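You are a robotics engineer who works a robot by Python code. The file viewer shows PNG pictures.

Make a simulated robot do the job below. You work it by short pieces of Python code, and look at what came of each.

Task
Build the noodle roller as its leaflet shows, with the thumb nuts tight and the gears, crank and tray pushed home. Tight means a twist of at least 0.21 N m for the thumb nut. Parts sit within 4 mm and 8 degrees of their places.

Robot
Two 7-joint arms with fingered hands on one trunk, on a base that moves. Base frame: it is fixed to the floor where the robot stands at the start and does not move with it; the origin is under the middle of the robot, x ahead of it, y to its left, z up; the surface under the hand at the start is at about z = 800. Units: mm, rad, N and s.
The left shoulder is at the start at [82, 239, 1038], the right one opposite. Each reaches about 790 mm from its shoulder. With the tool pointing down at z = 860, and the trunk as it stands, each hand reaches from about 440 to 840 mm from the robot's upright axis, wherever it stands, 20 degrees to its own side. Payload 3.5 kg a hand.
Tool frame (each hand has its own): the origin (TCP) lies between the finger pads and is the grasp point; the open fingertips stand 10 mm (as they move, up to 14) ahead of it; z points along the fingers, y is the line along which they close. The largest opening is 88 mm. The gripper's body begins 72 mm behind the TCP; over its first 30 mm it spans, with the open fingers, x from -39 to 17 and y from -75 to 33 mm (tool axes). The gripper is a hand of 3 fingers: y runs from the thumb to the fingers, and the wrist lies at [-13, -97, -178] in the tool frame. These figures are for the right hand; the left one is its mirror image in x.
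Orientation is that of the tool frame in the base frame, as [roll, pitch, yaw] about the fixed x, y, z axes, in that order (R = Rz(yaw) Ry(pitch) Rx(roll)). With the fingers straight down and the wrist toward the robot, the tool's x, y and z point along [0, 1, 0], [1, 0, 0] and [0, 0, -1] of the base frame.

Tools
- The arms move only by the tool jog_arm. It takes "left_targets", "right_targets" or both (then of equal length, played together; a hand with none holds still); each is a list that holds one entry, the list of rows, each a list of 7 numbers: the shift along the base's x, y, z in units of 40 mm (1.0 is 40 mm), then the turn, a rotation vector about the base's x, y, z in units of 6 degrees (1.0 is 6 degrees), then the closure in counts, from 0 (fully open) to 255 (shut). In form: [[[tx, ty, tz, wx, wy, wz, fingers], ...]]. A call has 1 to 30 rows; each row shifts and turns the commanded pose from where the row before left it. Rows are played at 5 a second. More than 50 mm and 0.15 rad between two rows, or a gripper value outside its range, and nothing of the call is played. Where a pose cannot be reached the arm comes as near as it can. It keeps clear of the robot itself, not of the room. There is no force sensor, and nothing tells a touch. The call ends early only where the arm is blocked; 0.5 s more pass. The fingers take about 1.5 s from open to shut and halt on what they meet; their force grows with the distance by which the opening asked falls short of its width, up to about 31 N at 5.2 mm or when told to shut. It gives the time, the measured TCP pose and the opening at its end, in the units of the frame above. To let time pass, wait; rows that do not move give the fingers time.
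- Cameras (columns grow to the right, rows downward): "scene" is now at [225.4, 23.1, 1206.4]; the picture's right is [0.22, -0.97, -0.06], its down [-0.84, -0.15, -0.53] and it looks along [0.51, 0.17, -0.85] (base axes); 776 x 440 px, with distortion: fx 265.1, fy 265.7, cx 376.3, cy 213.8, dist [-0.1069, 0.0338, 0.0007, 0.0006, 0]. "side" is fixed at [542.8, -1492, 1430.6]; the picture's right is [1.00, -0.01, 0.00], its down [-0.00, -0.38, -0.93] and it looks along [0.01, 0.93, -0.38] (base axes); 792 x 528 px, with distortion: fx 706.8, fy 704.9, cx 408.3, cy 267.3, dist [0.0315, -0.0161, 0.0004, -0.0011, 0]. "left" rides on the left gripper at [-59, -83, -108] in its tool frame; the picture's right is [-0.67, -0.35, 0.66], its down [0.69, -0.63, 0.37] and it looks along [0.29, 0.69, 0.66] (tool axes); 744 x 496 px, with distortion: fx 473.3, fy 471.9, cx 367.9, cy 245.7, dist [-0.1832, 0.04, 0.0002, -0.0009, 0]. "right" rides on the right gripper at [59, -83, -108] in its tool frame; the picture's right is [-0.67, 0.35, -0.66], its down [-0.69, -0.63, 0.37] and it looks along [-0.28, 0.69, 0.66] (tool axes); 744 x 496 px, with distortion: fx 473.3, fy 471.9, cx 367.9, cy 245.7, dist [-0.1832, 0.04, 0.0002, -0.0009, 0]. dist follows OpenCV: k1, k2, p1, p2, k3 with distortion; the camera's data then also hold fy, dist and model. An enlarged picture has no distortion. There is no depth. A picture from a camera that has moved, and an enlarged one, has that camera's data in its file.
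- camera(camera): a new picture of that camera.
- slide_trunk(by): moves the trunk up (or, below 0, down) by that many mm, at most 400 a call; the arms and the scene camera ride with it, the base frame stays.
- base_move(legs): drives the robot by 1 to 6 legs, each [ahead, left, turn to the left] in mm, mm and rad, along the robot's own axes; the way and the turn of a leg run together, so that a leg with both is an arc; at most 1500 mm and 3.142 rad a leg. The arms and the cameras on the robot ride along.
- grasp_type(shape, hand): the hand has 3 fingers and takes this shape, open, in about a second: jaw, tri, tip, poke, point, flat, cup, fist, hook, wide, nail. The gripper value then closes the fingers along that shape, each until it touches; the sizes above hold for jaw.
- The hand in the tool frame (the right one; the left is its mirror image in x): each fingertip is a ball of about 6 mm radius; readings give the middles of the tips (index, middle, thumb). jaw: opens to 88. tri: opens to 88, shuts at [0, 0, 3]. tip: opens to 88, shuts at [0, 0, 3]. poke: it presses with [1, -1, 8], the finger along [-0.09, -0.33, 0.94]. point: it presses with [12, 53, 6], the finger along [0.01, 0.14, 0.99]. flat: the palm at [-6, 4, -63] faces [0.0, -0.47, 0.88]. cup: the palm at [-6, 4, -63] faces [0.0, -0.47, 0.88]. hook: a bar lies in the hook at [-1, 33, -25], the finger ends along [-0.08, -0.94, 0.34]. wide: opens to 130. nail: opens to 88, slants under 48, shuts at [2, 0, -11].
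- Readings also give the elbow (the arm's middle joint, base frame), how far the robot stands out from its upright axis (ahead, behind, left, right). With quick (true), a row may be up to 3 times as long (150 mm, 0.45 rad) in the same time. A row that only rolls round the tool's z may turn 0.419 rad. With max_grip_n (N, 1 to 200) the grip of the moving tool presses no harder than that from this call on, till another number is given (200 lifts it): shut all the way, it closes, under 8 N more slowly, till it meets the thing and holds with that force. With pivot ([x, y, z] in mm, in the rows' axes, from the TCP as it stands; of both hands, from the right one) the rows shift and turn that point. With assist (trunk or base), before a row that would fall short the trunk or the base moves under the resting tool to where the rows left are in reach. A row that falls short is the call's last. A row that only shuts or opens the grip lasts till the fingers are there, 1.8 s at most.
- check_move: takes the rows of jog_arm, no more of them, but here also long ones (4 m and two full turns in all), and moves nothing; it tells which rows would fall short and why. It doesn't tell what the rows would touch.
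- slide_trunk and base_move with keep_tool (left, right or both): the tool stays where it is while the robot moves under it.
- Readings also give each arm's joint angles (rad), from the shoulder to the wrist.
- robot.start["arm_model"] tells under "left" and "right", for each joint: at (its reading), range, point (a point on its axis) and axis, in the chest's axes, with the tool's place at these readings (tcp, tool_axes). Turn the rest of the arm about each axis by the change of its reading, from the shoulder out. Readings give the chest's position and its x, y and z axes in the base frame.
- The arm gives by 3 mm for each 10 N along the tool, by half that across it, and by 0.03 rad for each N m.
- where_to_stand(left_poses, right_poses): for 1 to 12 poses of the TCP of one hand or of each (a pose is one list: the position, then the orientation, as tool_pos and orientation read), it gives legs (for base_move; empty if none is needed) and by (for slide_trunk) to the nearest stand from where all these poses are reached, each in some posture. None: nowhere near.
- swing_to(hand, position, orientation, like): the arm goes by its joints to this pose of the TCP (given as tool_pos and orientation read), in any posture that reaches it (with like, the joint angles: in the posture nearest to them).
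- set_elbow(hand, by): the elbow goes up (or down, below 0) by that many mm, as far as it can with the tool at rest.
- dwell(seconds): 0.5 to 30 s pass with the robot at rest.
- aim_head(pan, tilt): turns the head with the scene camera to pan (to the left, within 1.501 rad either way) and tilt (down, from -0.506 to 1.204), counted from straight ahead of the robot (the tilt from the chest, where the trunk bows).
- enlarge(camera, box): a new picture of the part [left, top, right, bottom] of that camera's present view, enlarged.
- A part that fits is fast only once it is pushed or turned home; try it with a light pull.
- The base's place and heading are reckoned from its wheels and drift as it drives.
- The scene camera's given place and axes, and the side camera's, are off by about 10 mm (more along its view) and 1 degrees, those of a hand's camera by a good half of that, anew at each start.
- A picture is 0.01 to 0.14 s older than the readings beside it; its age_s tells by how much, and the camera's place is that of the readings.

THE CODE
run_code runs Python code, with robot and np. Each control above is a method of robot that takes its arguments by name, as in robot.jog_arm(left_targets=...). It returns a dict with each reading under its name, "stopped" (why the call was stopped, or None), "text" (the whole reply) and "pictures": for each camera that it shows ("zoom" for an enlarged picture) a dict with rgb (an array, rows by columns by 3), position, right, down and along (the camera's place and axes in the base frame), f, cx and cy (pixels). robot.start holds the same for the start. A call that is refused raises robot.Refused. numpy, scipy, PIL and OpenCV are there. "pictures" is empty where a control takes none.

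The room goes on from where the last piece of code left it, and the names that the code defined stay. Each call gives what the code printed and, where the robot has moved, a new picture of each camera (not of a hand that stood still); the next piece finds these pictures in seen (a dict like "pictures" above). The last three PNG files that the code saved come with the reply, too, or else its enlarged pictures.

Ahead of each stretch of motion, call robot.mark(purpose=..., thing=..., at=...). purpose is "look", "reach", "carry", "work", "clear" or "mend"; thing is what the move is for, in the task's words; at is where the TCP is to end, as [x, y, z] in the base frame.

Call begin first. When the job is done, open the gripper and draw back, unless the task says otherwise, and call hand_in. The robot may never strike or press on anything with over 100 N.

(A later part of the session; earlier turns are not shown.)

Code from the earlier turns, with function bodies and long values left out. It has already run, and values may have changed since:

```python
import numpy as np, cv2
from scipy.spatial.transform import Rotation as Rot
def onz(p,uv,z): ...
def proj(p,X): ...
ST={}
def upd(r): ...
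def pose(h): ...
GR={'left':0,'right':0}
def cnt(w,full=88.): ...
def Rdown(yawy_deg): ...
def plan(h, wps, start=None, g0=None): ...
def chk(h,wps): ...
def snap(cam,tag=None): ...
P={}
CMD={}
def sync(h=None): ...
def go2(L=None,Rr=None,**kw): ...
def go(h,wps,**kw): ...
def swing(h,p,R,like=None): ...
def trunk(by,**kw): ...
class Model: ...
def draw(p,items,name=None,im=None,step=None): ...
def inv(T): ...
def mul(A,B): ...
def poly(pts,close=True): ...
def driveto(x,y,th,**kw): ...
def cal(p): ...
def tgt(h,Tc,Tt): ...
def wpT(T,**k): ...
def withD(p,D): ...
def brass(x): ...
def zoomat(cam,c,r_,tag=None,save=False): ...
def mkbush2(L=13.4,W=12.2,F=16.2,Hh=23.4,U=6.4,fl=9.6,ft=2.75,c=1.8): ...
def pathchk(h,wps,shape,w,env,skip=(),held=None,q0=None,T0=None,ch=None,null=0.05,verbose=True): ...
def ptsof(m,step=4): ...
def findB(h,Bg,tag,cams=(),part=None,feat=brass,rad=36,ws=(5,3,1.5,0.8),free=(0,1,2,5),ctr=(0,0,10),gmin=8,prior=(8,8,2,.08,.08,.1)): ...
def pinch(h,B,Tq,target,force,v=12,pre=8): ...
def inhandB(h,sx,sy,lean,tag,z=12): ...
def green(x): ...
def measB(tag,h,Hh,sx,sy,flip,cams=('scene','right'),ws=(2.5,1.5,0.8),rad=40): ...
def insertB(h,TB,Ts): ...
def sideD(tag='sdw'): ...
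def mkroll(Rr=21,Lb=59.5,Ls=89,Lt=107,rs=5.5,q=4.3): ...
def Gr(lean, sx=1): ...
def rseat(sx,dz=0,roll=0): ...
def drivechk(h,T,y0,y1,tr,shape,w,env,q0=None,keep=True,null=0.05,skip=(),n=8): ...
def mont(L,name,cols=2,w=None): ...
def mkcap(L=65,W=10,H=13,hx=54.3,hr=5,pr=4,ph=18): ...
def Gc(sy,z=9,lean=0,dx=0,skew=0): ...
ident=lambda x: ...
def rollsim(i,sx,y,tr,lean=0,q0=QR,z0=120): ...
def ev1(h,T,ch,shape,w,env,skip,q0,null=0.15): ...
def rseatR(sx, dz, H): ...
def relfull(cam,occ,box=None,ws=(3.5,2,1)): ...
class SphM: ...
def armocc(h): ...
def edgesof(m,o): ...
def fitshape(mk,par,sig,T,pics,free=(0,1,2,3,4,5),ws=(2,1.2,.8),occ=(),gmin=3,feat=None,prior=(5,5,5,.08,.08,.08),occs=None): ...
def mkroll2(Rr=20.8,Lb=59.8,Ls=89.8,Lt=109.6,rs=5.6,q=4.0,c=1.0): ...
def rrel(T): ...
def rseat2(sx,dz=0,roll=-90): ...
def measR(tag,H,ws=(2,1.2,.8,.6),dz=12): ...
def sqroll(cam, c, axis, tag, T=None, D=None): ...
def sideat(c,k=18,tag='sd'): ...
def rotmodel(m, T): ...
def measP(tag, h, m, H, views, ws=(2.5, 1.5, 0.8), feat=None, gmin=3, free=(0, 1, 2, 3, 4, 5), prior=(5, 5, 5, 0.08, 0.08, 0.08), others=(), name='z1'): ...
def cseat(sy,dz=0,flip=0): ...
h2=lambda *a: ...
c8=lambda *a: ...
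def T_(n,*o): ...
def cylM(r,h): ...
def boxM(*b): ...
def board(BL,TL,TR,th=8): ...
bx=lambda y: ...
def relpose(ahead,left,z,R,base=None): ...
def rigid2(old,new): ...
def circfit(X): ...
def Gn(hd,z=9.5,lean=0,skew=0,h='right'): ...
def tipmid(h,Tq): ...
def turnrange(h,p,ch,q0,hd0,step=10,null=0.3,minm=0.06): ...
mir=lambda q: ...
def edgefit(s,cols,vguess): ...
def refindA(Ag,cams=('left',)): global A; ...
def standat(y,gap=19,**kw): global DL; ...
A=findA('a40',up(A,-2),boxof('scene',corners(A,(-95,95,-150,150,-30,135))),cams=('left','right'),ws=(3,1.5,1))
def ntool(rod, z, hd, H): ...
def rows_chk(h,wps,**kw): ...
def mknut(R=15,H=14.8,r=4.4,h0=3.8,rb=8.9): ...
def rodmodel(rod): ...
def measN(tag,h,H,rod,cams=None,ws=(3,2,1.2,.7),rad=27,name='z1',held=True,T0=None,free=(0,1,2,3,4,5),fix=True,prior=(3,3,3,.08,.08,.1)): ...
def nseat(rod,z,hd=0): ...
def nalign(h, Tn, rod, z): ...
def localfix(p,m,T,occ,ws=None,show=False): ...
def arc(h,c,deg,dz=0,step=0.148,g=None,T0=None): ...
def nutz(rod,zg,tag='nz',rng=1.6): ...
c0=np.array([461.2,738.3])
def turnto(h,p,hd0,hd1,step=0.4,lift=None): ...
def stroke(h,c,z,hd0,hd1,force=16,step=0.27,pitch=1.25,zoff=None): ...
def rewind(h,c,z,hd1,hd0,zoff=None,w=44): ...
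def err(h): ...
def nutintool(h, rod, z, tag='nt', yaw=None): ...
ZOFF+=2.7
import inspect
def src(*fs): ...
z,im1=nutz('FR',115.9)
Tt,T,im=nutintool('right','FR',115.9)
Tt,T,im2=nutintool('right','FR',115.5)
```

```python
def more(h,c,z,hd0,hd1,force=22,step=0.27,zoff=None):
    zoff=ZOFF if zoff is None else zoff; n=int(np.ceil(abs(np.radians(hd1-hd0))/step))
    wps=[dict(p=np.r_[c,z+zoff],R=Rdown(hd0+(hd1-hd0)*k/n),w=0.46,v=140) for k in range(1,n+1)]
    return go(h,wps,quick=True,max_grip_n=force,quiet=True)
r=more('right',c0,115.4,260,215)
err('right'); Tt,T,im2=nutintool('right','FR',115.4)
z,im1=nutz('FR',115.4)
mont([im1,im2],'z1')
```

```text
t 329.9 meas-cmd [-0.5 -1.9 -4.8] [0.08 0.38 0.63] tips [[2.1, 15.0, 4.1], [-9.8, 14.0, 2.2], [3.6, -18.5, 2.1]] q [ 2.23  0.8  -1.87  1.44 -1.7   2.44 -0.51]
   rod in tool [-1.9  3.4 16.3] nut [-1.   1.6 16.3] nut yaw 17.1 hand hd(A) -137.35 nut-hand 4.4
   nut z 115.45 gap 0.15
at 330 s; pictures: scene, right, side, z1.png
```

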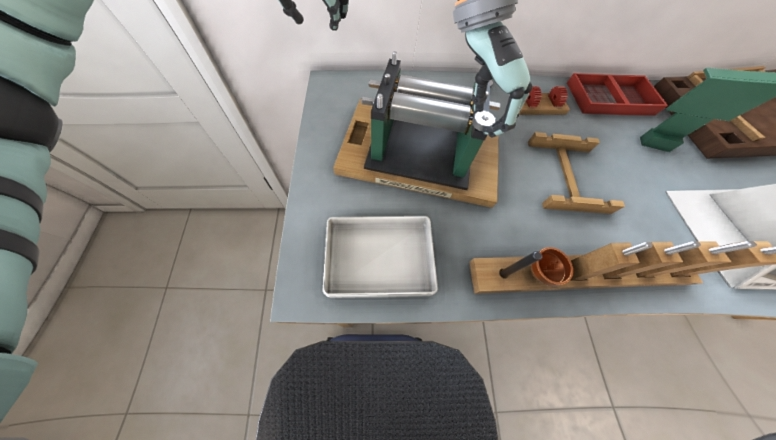

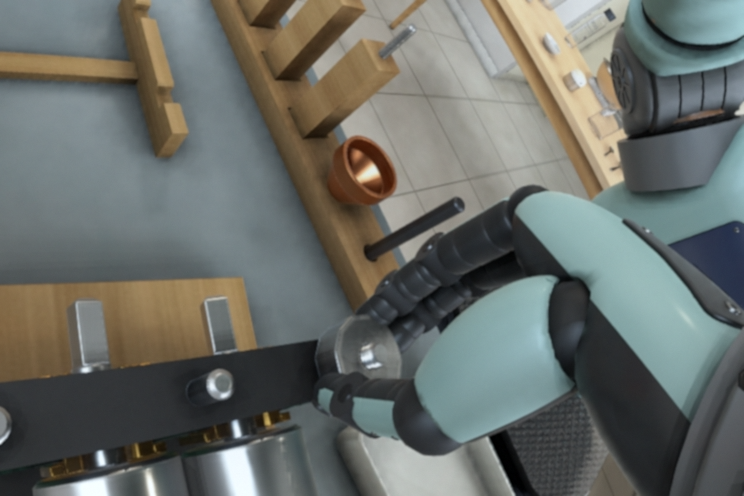

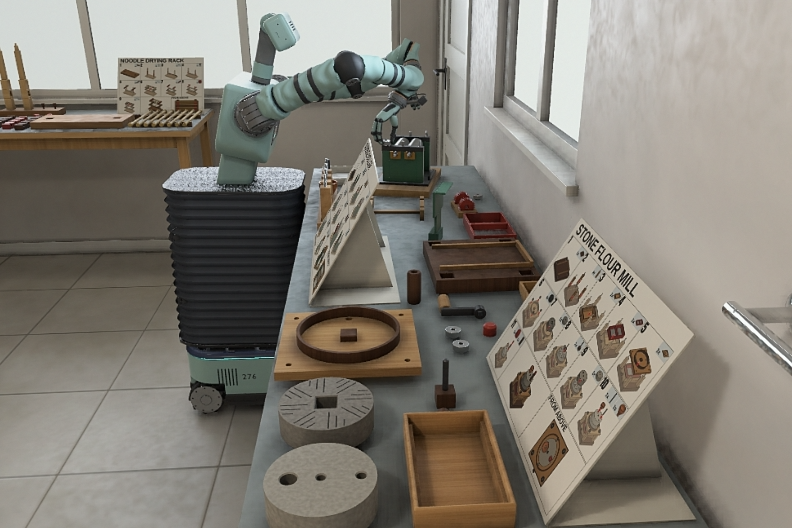

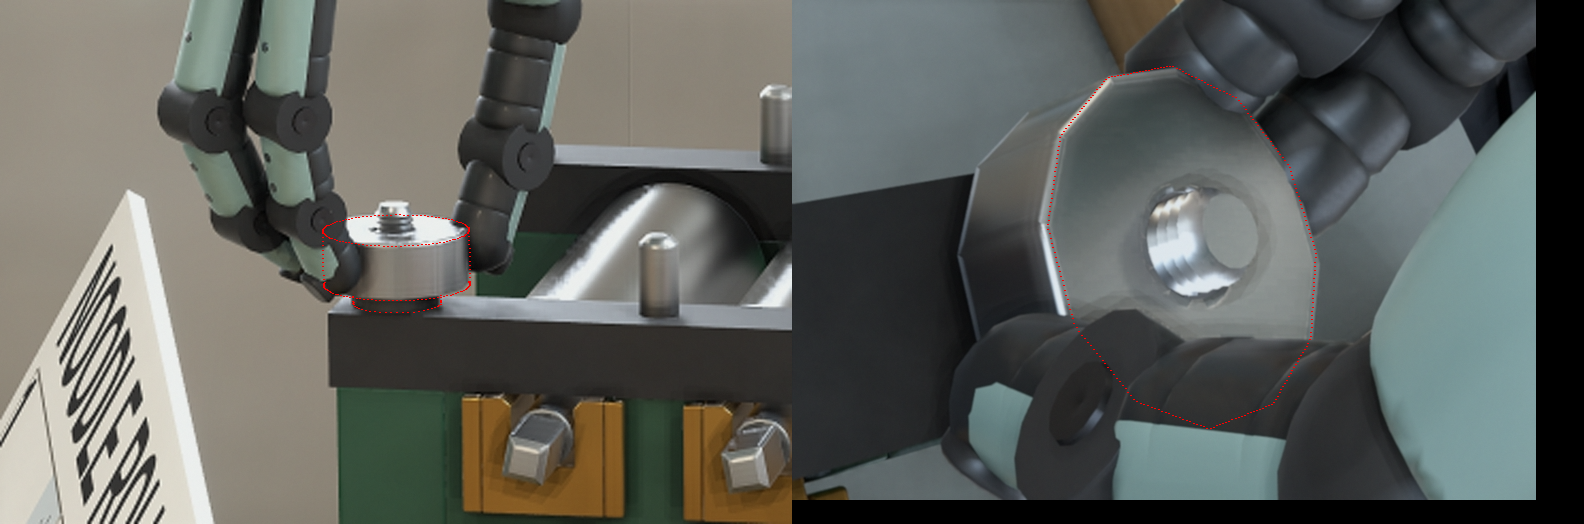

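```python
r=more('right',c0,115.3,215,160)
err('right'); Tt,T,im2=nutintool('right','FR',115.3)
z,im1=nutz('FR',115.4)
mont([im1,im2],'z1')
```

```text
t 331.1 meas-cmd [-0.9 -2.  -6.4] [0.16 0.1  0.51] tips [[4.0, 15.0, 3.7], [-8.9, 15.8, 3.6], [-1.9, -18.9, 1.8]] q [ 1.97  1.03 -1.5   1.48 -1.37  2.09  0.61]
   rod in tool [-0.9 -0.9 14.7] nut [-1.5  0.7 14.6] nut yaw 1.8 hand hd(A) 167.59 nut-hand 14.2
   nut z 115.45 gap 0.15
at 331 s; pictures: scene, right, side, z1.png
```

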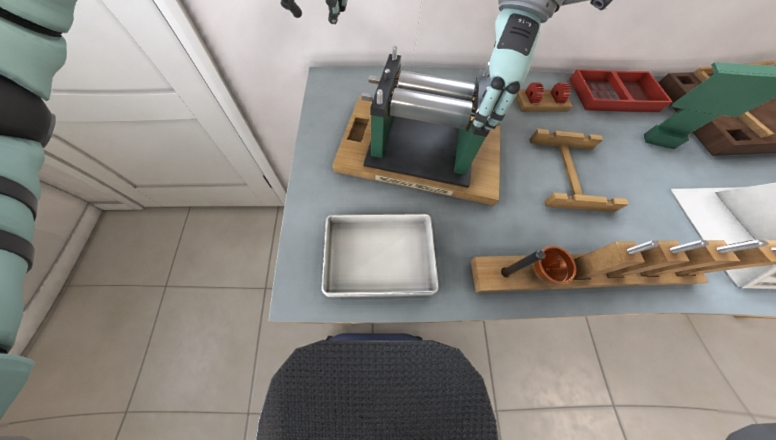

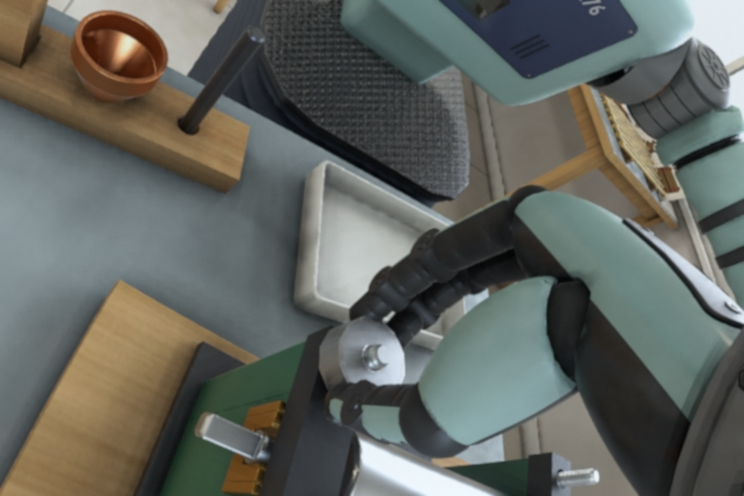

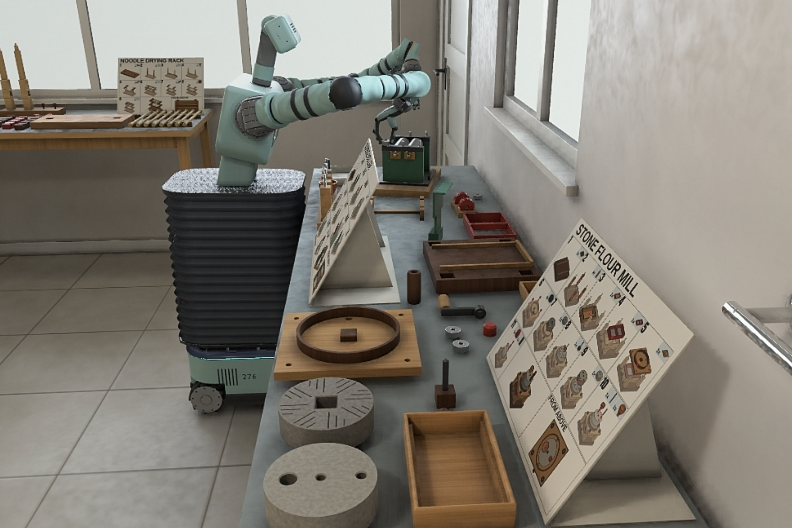

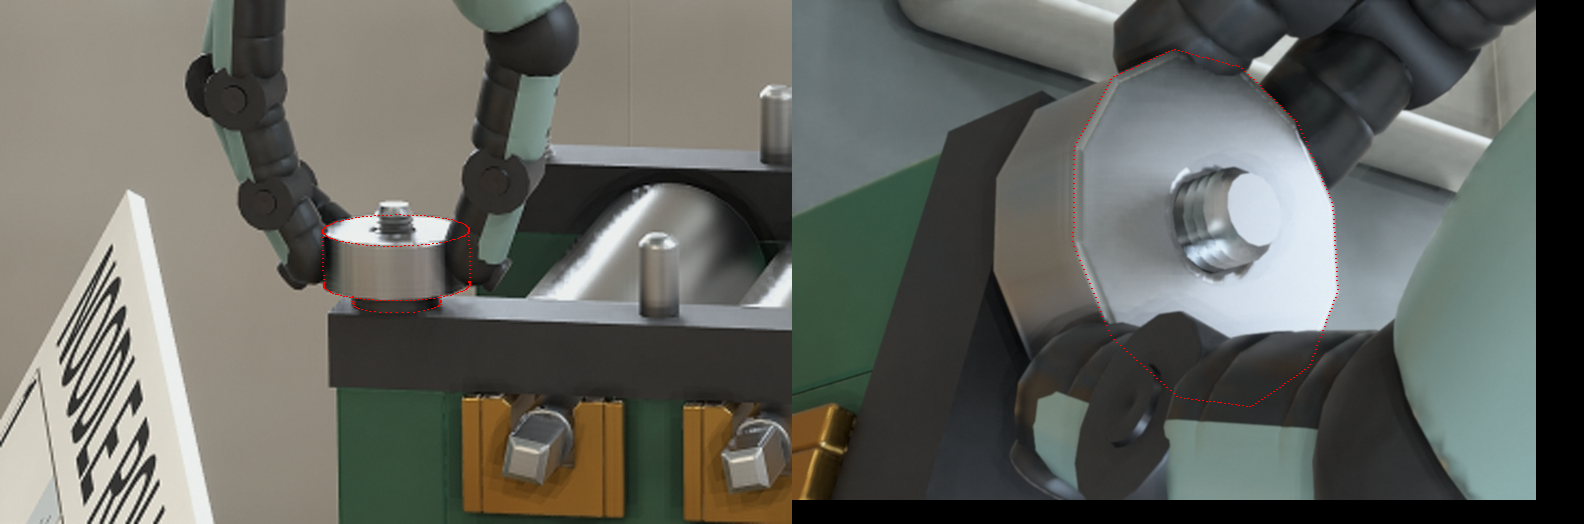

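```python
r=more('right',c0,115.8,160,120)
err('right'); Tt,T,im2=nutintool('right','FR',115.3)
z,im1=nutz('FR',115.4)
mont([im1,im2],'z1')
```

```text
t 332.2 meas-cmd [-1.9  0.2 -5.6] [-0.15  0.18  0.8 ] tips [[3.5, 13.9, 3.9], [-9.1, 15.0, 2.8], [-0.6, -18.4, 3.0]] q [ 1.84  1.24 -1.34  1.72 -1.21  1.57  1.49]
   rod in tool [-1.6 -1.  15. ] nut [-2.   0.2 15. ] nut yaw 19.5 hand hd(A) 127.75 nut-hand 11.7
   nut z 115.35 gap 0.05
at 332 s; pictures: scene, right, side, z1.png
```

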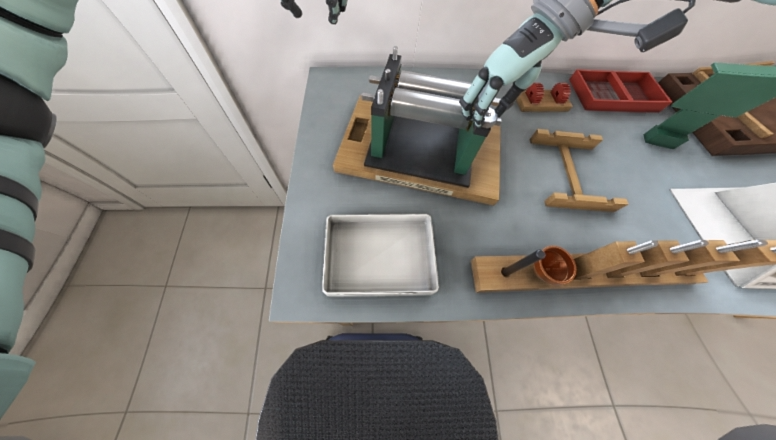

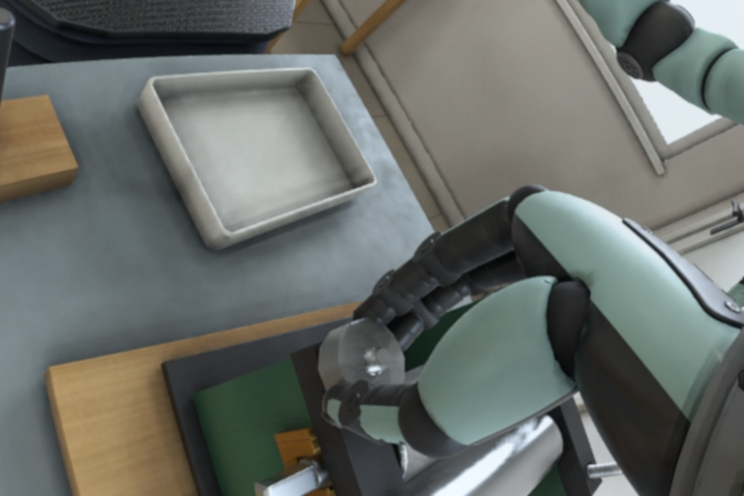

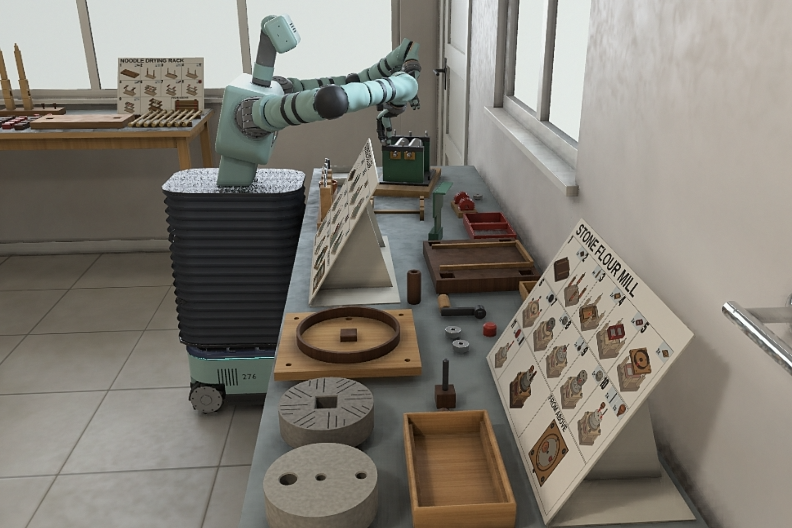

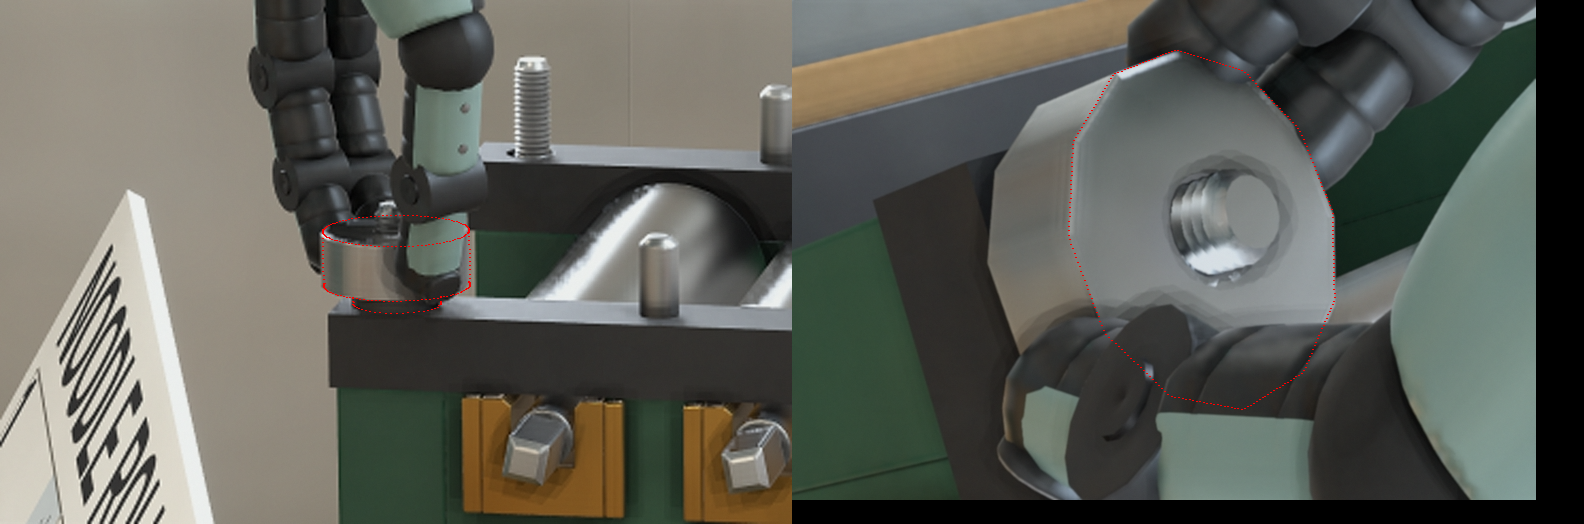

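```python
r=more('right',c0,115.8,120,78)
err('right'); Tt,T,im2=nutintool('right','FR',115.3)
z,im1=nutz('FR',115.3)
mont([im1,im2],'z1')
```

```text
t 333.2 meas-cmd [-2.4  1.6 -4.8] [0.2  0.25 0.85] tips [[3.5, 13.9, 3.9], [-9.4, 16.2, 4.0], [-3.6, -19.3, 1.8]] q [ 1.86  1.43 -1.37  2.02 -1.37  1.07  2.5 ]
   rod in tool [-3.3  0.1 13.8] nut [-3.2 -0.4 13.8] nut yaw 14.4 hand hd(A) 86.08 nut-hand 18.3
   nut z 115.10 gap -0.20
at 333 s; pictures: scene, right, side, z1.png
```

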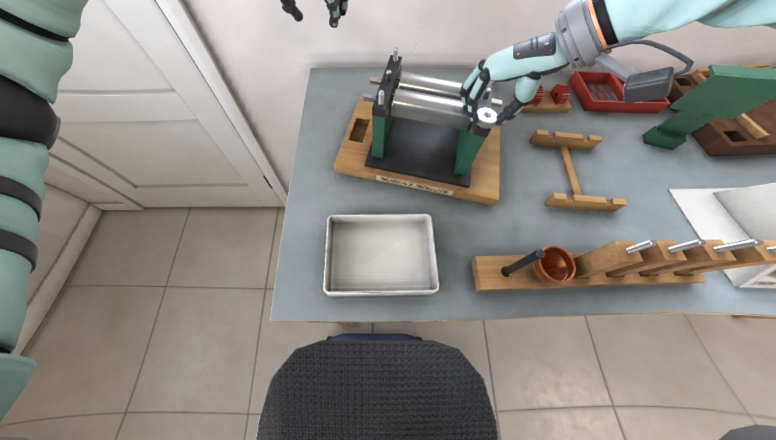

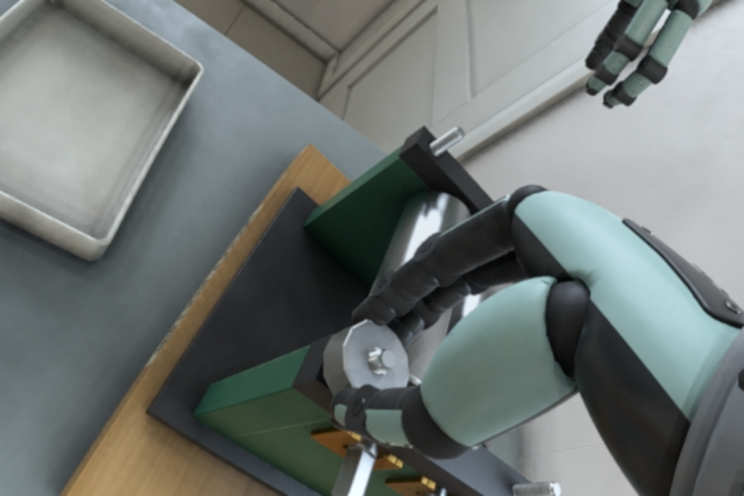

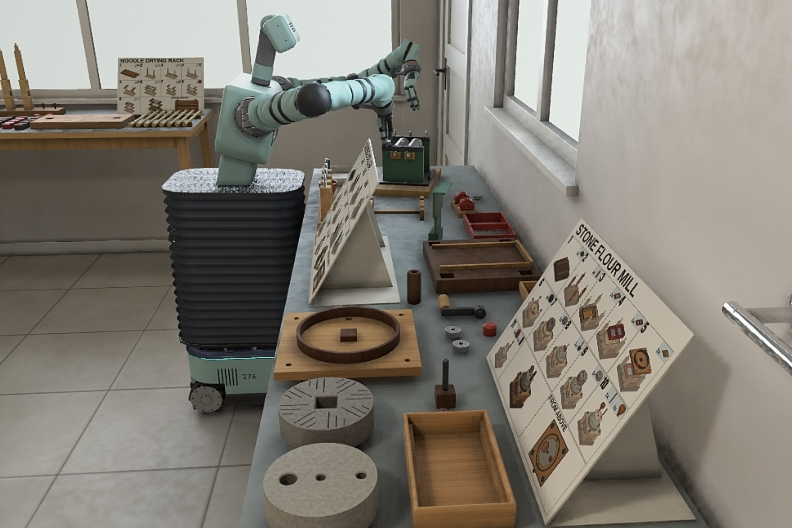

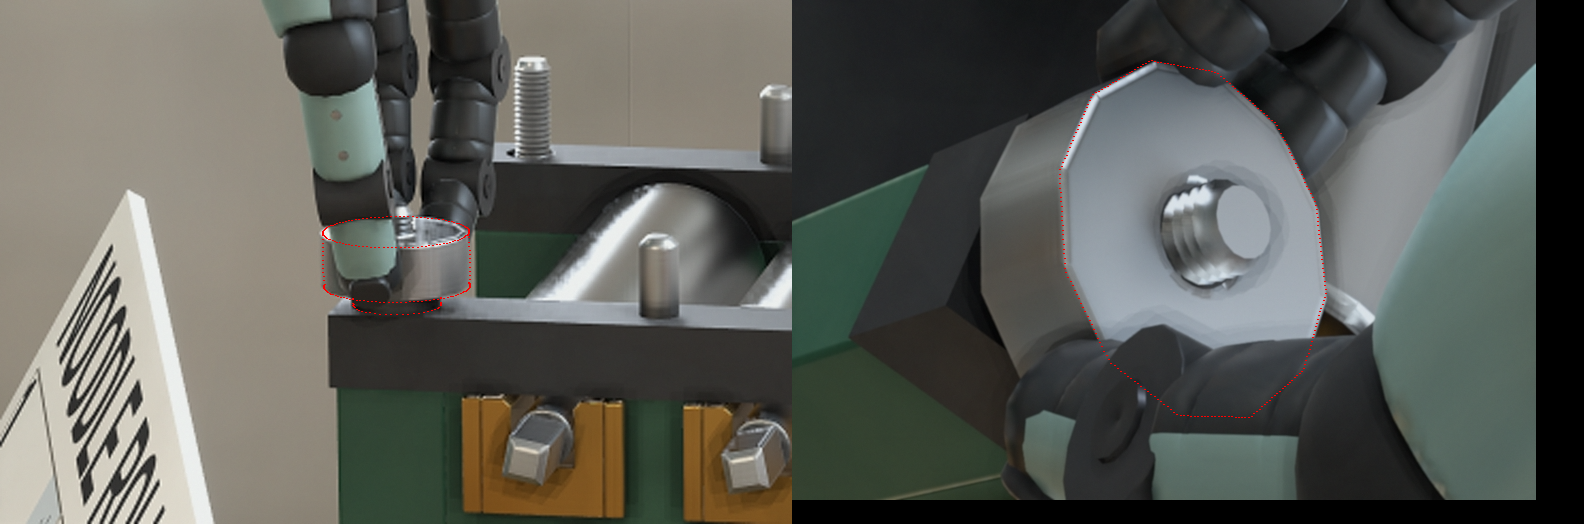

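```python
r=rewind('right',c0,116.0,78,300)
err('right'); Tt,T,im2=nutintool('right','FR',115.1)
z,im1=nutz('FR',115.1)
mont([im1,im2],'z1')
```

```text
t 337.1 meas-cmd [-0.5  1.6 -5. ] [-0.32  0.14  0.83] tips [[4.6, 28.2, 2.6], [-9.1, 28.6, 2.2], [0.2, -28.7, 2.1]] q [ 2.45  0.89 -1.92  1.98 -2.08  2.02 -1.28]
   rod in tool [ 0.5  3.4 14.8] nut [ 0.4  2.9 14.8] nut yaw 12.2 hand hd(A) -52.43 nut-hand 4.6
   nut z 115.65 gap 0.35
at 337 s; pictures: scene, right, side, z1.png
```

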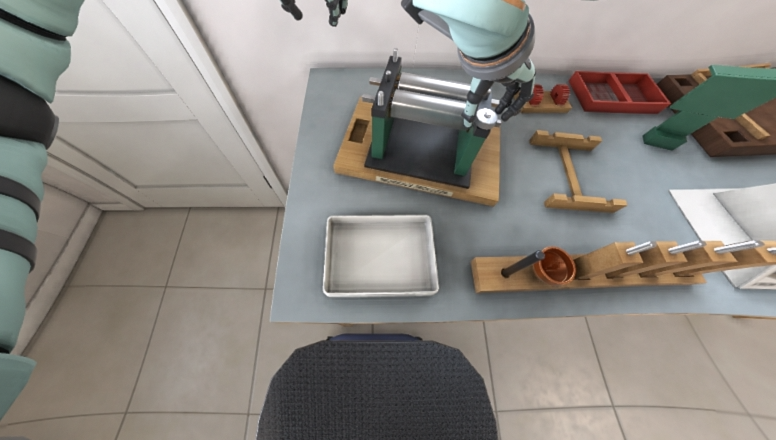

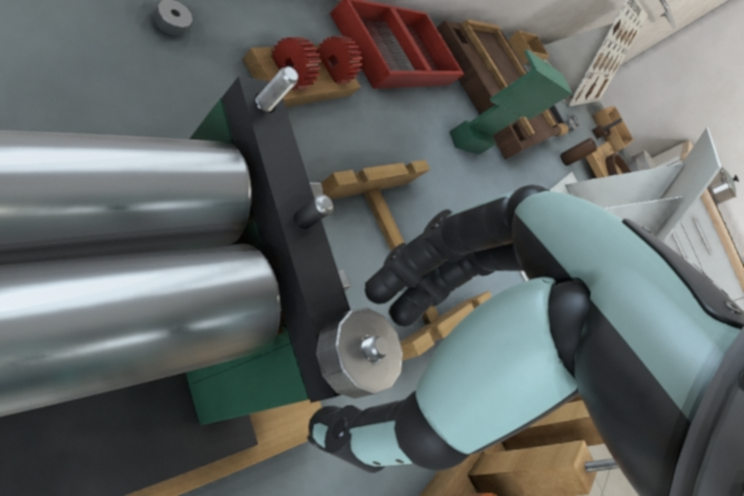

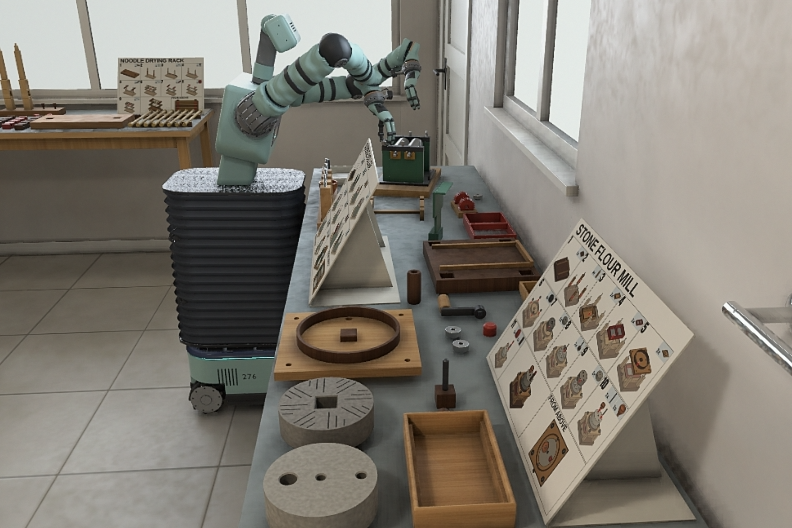

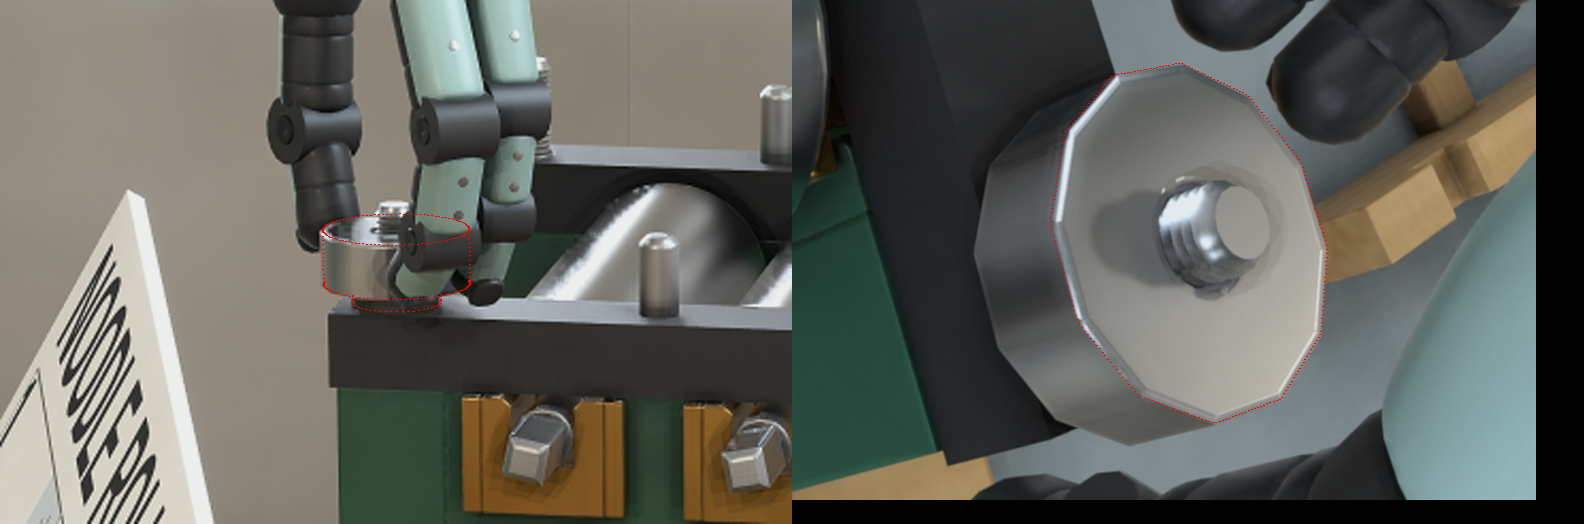

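```python
c1=c0+[0.6,-0.6]
r=stroke('right',c1,115.8,300,220,force=22)
err('right'); Tt,T,im2=nutintool('right','FR',115.1)
z,im1=nutz('FR',115.1)
mont([im1,im2],'z1')
```

```text
t 339.9 meas-cmd [-1.1  4.4 -4.5] [0.05 0.47 0.61] tips [[5.1, 18.0, 3.1], [-10.1, 13.9, 0.9], [-5.4, -13.8, 0.9]] q [ 2.28  0.81 -1.87  1.48 -1.73  2.46 -0.58]
   rod in tool [ 3.3  4.1 11.3] nut [ 4.6  4.8 11.3] nut yaw 22.3 hand hd(A) -132.99 nut-hand 5.3
   nut z 115.10 gap -0.20
at 340 s; pictures: scene, right, side, z1.png
```

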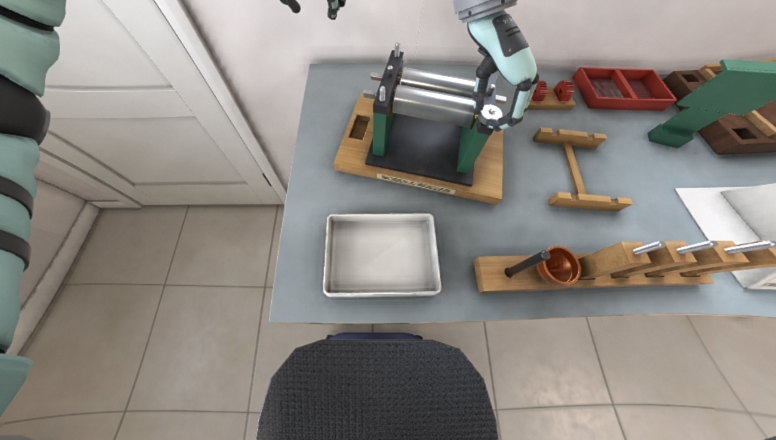

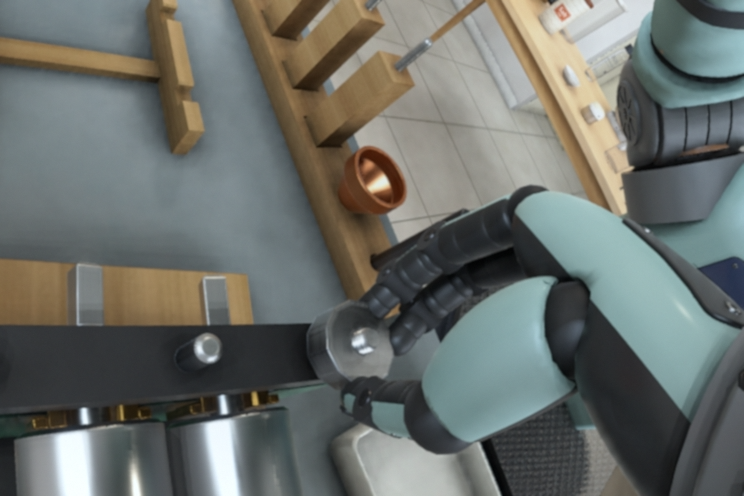

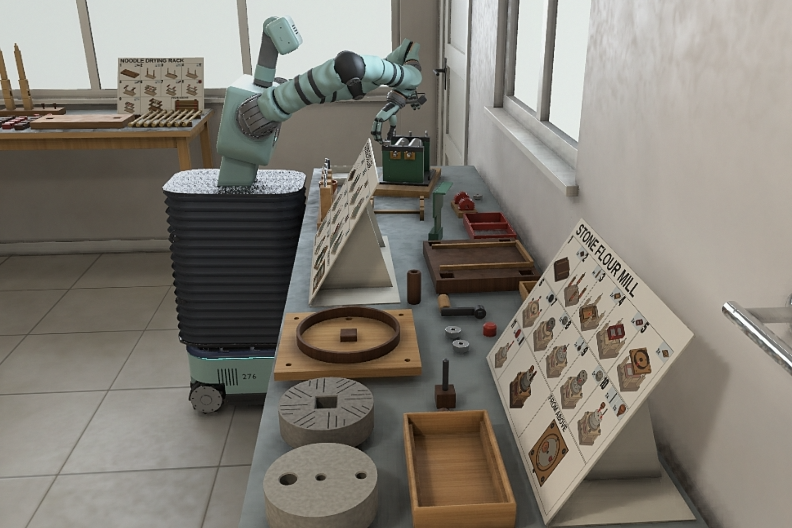

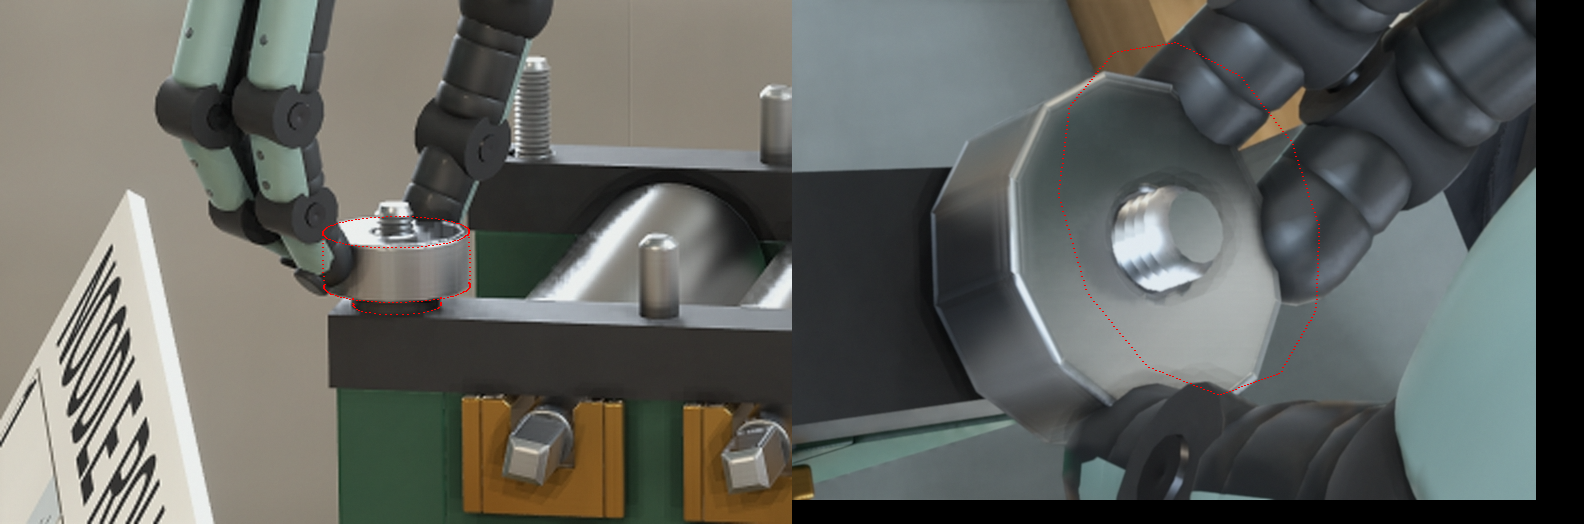

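```python
TOPN=Model([],poly([(15*np.cos(t),15*np.sin(t),14.8) for t in np.arange(12)*np.pi/6]))
def nutyaw(cam,rod,z,tag='ny',rng=6,pic=None,hand=None,rad=26):
    # brute force: nut's top 12-gon in one camera; gives yaw (A frame) and the xy offset
    Tn=nseat(rod,z); p=pic or zoomat(cam,Tn[0]+[0,0,10],rad,tag)
    g=cv2.GaussianBlur(p['rgb'].astype(np.float32),(0,0),2.0); gx=cv2.Sobel(g,cv2.CV_32F,1,0); gy=cv2.Sobel(g,cv2.CV_32F,0,1)
    t=np.arange(12)*np.pi/6; V=np.c_[np.cos(t),np.sin(t)]*14.8; s=np.linspace(.06,.94,10)
    X=np.concatenate([V[i]+s[:,None]*(V[(i+1)%12]-V[i]) for i in range(12)]); Dd=np.concatenate([np.tile(V[(i+1)%12]-V[i],(10,1)) for i in range(12)])*.01
    def score(dx,dy,yw):
        T=mul((np.array([dx,dy,0.]),np.eye(3)),nseat(rod,z,yw)); P3=np.c_[X,np.full(len(X),14.8)]@T[1].T+T[0]; uv=proj(p,P3); d=proj(p,P3+np.c_[Dd,np.zeros(len(X))]@T[1].T)-uv; d/=np.linalg.norm(d,axis=1)[:,None]; uv=uv.astype(np.float32)
        a=cv2.remap(gx,uv[:,:1].copy(),uv[:,1:].copy(),cv2.INTER_LINEAR)[:,0]; b=cv2.remap(gy,uv[:,:1].copy(),uv[:,1:].copy(),cv2.INTER_LINEAR)[:,0]
        return np.minimum(np.linalg.norm(-a*d[:,1:]+b*d[:,:1],axis=1),40).mean()
    c=sorted([(score(dx,dy,yw),dx,dy,yw) for dx in np.arange(-rng,rng+.1,.6) for dy in np.arange(-rng,rng+.1,.6) for yw in (0,10,20)],reverse=True)[:4]
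    from scipy.optimize import minimize
    res=[]
    for _,dx,dy,yw in c:
        for y0 in (0,7.5,15,22.5):
            o=minimize(lambda v:-score(v[0],v[1],v[2]*10),[dx,dy,y0/10],method='Nelder-Mead',options=dict(xatol=.01,fatol=.01,initial_simplex=np.array([dx,dy,y0/10])+np.r_[np.zeros((1,3)),np.eye(3)*.3])); res.append((-o.fun,*o.x))
    s_,dx,dy,yw=max(res); T=mul((np.array([dx,dy,0.]),np.eye(3)),nseat(rod,z,yw*10)); msg='   nut yaw %.1f off (%.1f,%.1f) score %.1f'%((yw*10)%30,dx,dy,s_)
    if cam in('left','right'):
        Tq=pose(cam); hd=np.degrees(np.arctan2(*(A[1].T@Tq[1][:,1])[1::-1])); msg+=' hand hd(A) %.1f nut in tool %s'%(hd,mul(inv(Tq),T)[0].round(1))
    print(msg); return (yw*10)%30,T,draw(p,[(TOPN,T)])
y,T,im=nutyaw('right','FR',115.1)
y2,T2,im2=nutyaw('left','FR',115.1,rng=8,rad=24)
mont([im,im2],'z1')
```

```text
nut yaw 10.2 off (1.2,3.7) score 18.6 hand hd(A) -132.3 nut in tool [ 1.4  0.3 14. ]
   nut yaw 25.7 off (2.1,0.3) score 20.7 hand hd(A) -90.2 nut in tool [-81.7 254.6  70.5]
at 340 s; pictures: z1.png
```

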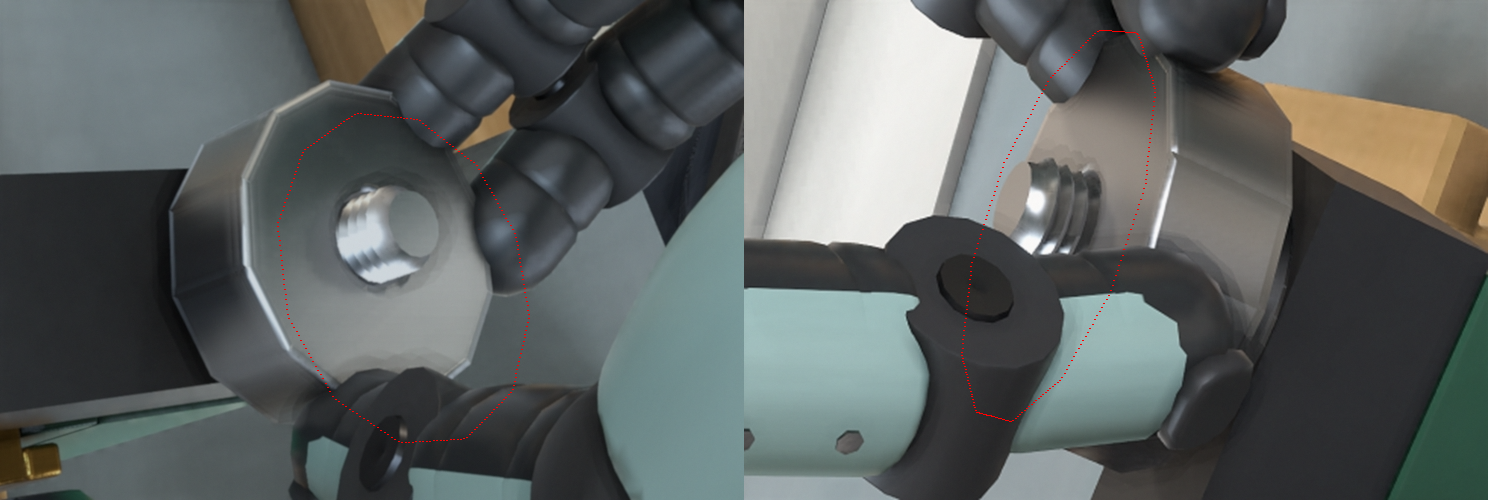

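```python
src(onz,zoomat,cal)
def cornyaw(p,uvs,zA):
    Q=np.array([onz(p,uv,A[0][2]+zA) for uv in uvs]); Q=(Q-A[0])@A[1]; Q=Q[:,:2]
    from scipy.optimize import least_squares
    o=least_squares(lambda v:np.linalg.norm(Q-v[:2],axis=1)-v[2],[*Q.mean(0),15]); a=np.degrees(np.arctan2(*(Q-o.x[:2]).T[::-1]))
    y=np.degrees(np.angle(np.exp(1j*np.radians(a*12)).mean()))/12%30; print('centre',o.x.round(1),'angles',(a%30).round(1),'yaw %.1f'%y); return y
cornyaw(P['ny'] if False else zoomat('right',nseat('FR',115.1)[0]+[0,0,10],26,'ny'),[(330,80),(270,112),(243,175),(247,265),(287,345),(472,362),(392,93)],129.5)
```

```text
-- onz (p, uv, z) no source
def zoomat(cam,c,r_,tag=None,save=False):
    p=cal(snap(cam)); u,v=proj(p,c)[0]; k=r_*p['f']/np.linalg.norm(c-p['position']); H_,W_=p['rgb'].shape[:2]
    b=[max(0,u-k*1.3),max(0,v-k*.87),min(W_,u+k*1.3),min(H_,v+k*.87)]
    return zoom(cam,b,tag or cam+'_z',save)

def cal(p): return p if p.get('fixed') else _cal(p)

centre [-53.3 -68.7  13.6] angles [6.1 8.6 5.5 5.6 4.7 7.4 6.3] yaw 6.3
at 340 s; pictures: 1031_zoom.png
```

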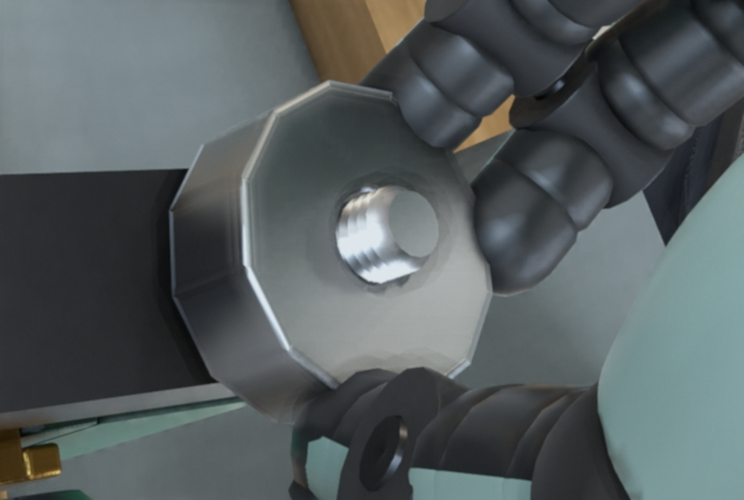

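```python
def relrot(p0,p1,mask=None):
    # rigid camera motion between two close views: rotation from far points + affine-free essential fit (uses known table plane where it can)
    g0=cv2.cvtColor(p0['rgb'],cv2.COLOR_RGB2GRAY); g1=cv2.cvtColor(p1['rgb'],cv2.COLOR_RGB2GRAY)
    f0=cv2.goodFeaturesToTrack(g0,300,0.01,6,mask=mask); f1,st,_=cv2.calcOpticalFlowPyrLK(g0,g1,f0,None,winSize=(21,21),maxLevel=3); ok=st[:,0]==1
    return f0[ok,0],f1[ok,0]
fa=snap('right','tw0'); Ta=pose('right'); qa=np.array(ST['right_joint angles']); ch_a=ST['robot x, y, heading']
r=go('right',[dict(g=cnt(44),gnow=True)],quiet=True)
fb=snap('right','tw1'); Tb=pose('right'); qb=np.array(ST['right_joint angles'])
err('right'); print('after-before',(Tb[0]-Ta[0]).round(2),np.degrees(Rot.from_matrix(Tb[1]@Ta[1].T).as_rotvec()).round(2),np.degrees(qb-qa).round(2),ch_a,ST['robot x, y, heading'])
print([k for k in fa.keys()])
Tt,T,im2=nutintool('right','FR',115.1)
z,im1=nutz('FR',115.1)
mont([im1,im2],'z1')
```

```text
t 341.3 meas-cmd [ 0.6  0.6 -5.7] [-0.05  0.15  0.5 ] tips [[5.3, 28.3, 3.2], [-8.8, 28.4, 3.2], [-0.1, -28.7, 2.9]] q [ 2.28  0.81 -1.87  1.48 -1.74  2.46 -0.59]
after-before [ 1.7 -3.8 -1.2] [-0.11 -0.32 -0.12] [ 0.    0.23 -0.06  0.   -0.34 -0.11 -0.17] [-40.7, 829.8, 0.11] [-40.5, 829.7, 0.11]
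['position', 'right', 'down', 'along', 'f', 'cx', 'cy', 'fy', 'dist', 'model', 'age_s', 'rgb', 'cam', 'tag', 'base', 't', 'L', 'R', 'st']
   rod in tool [ 2.2  0.1 10.4] nut [ 2.7 -2.  10.4] nut yaw 5.7 hand hd(A) -132.71 nut-hand 18.4
   nut z 115.40 gap 0.10
at 341 s; pictures: scene, right, side, z1.png
```

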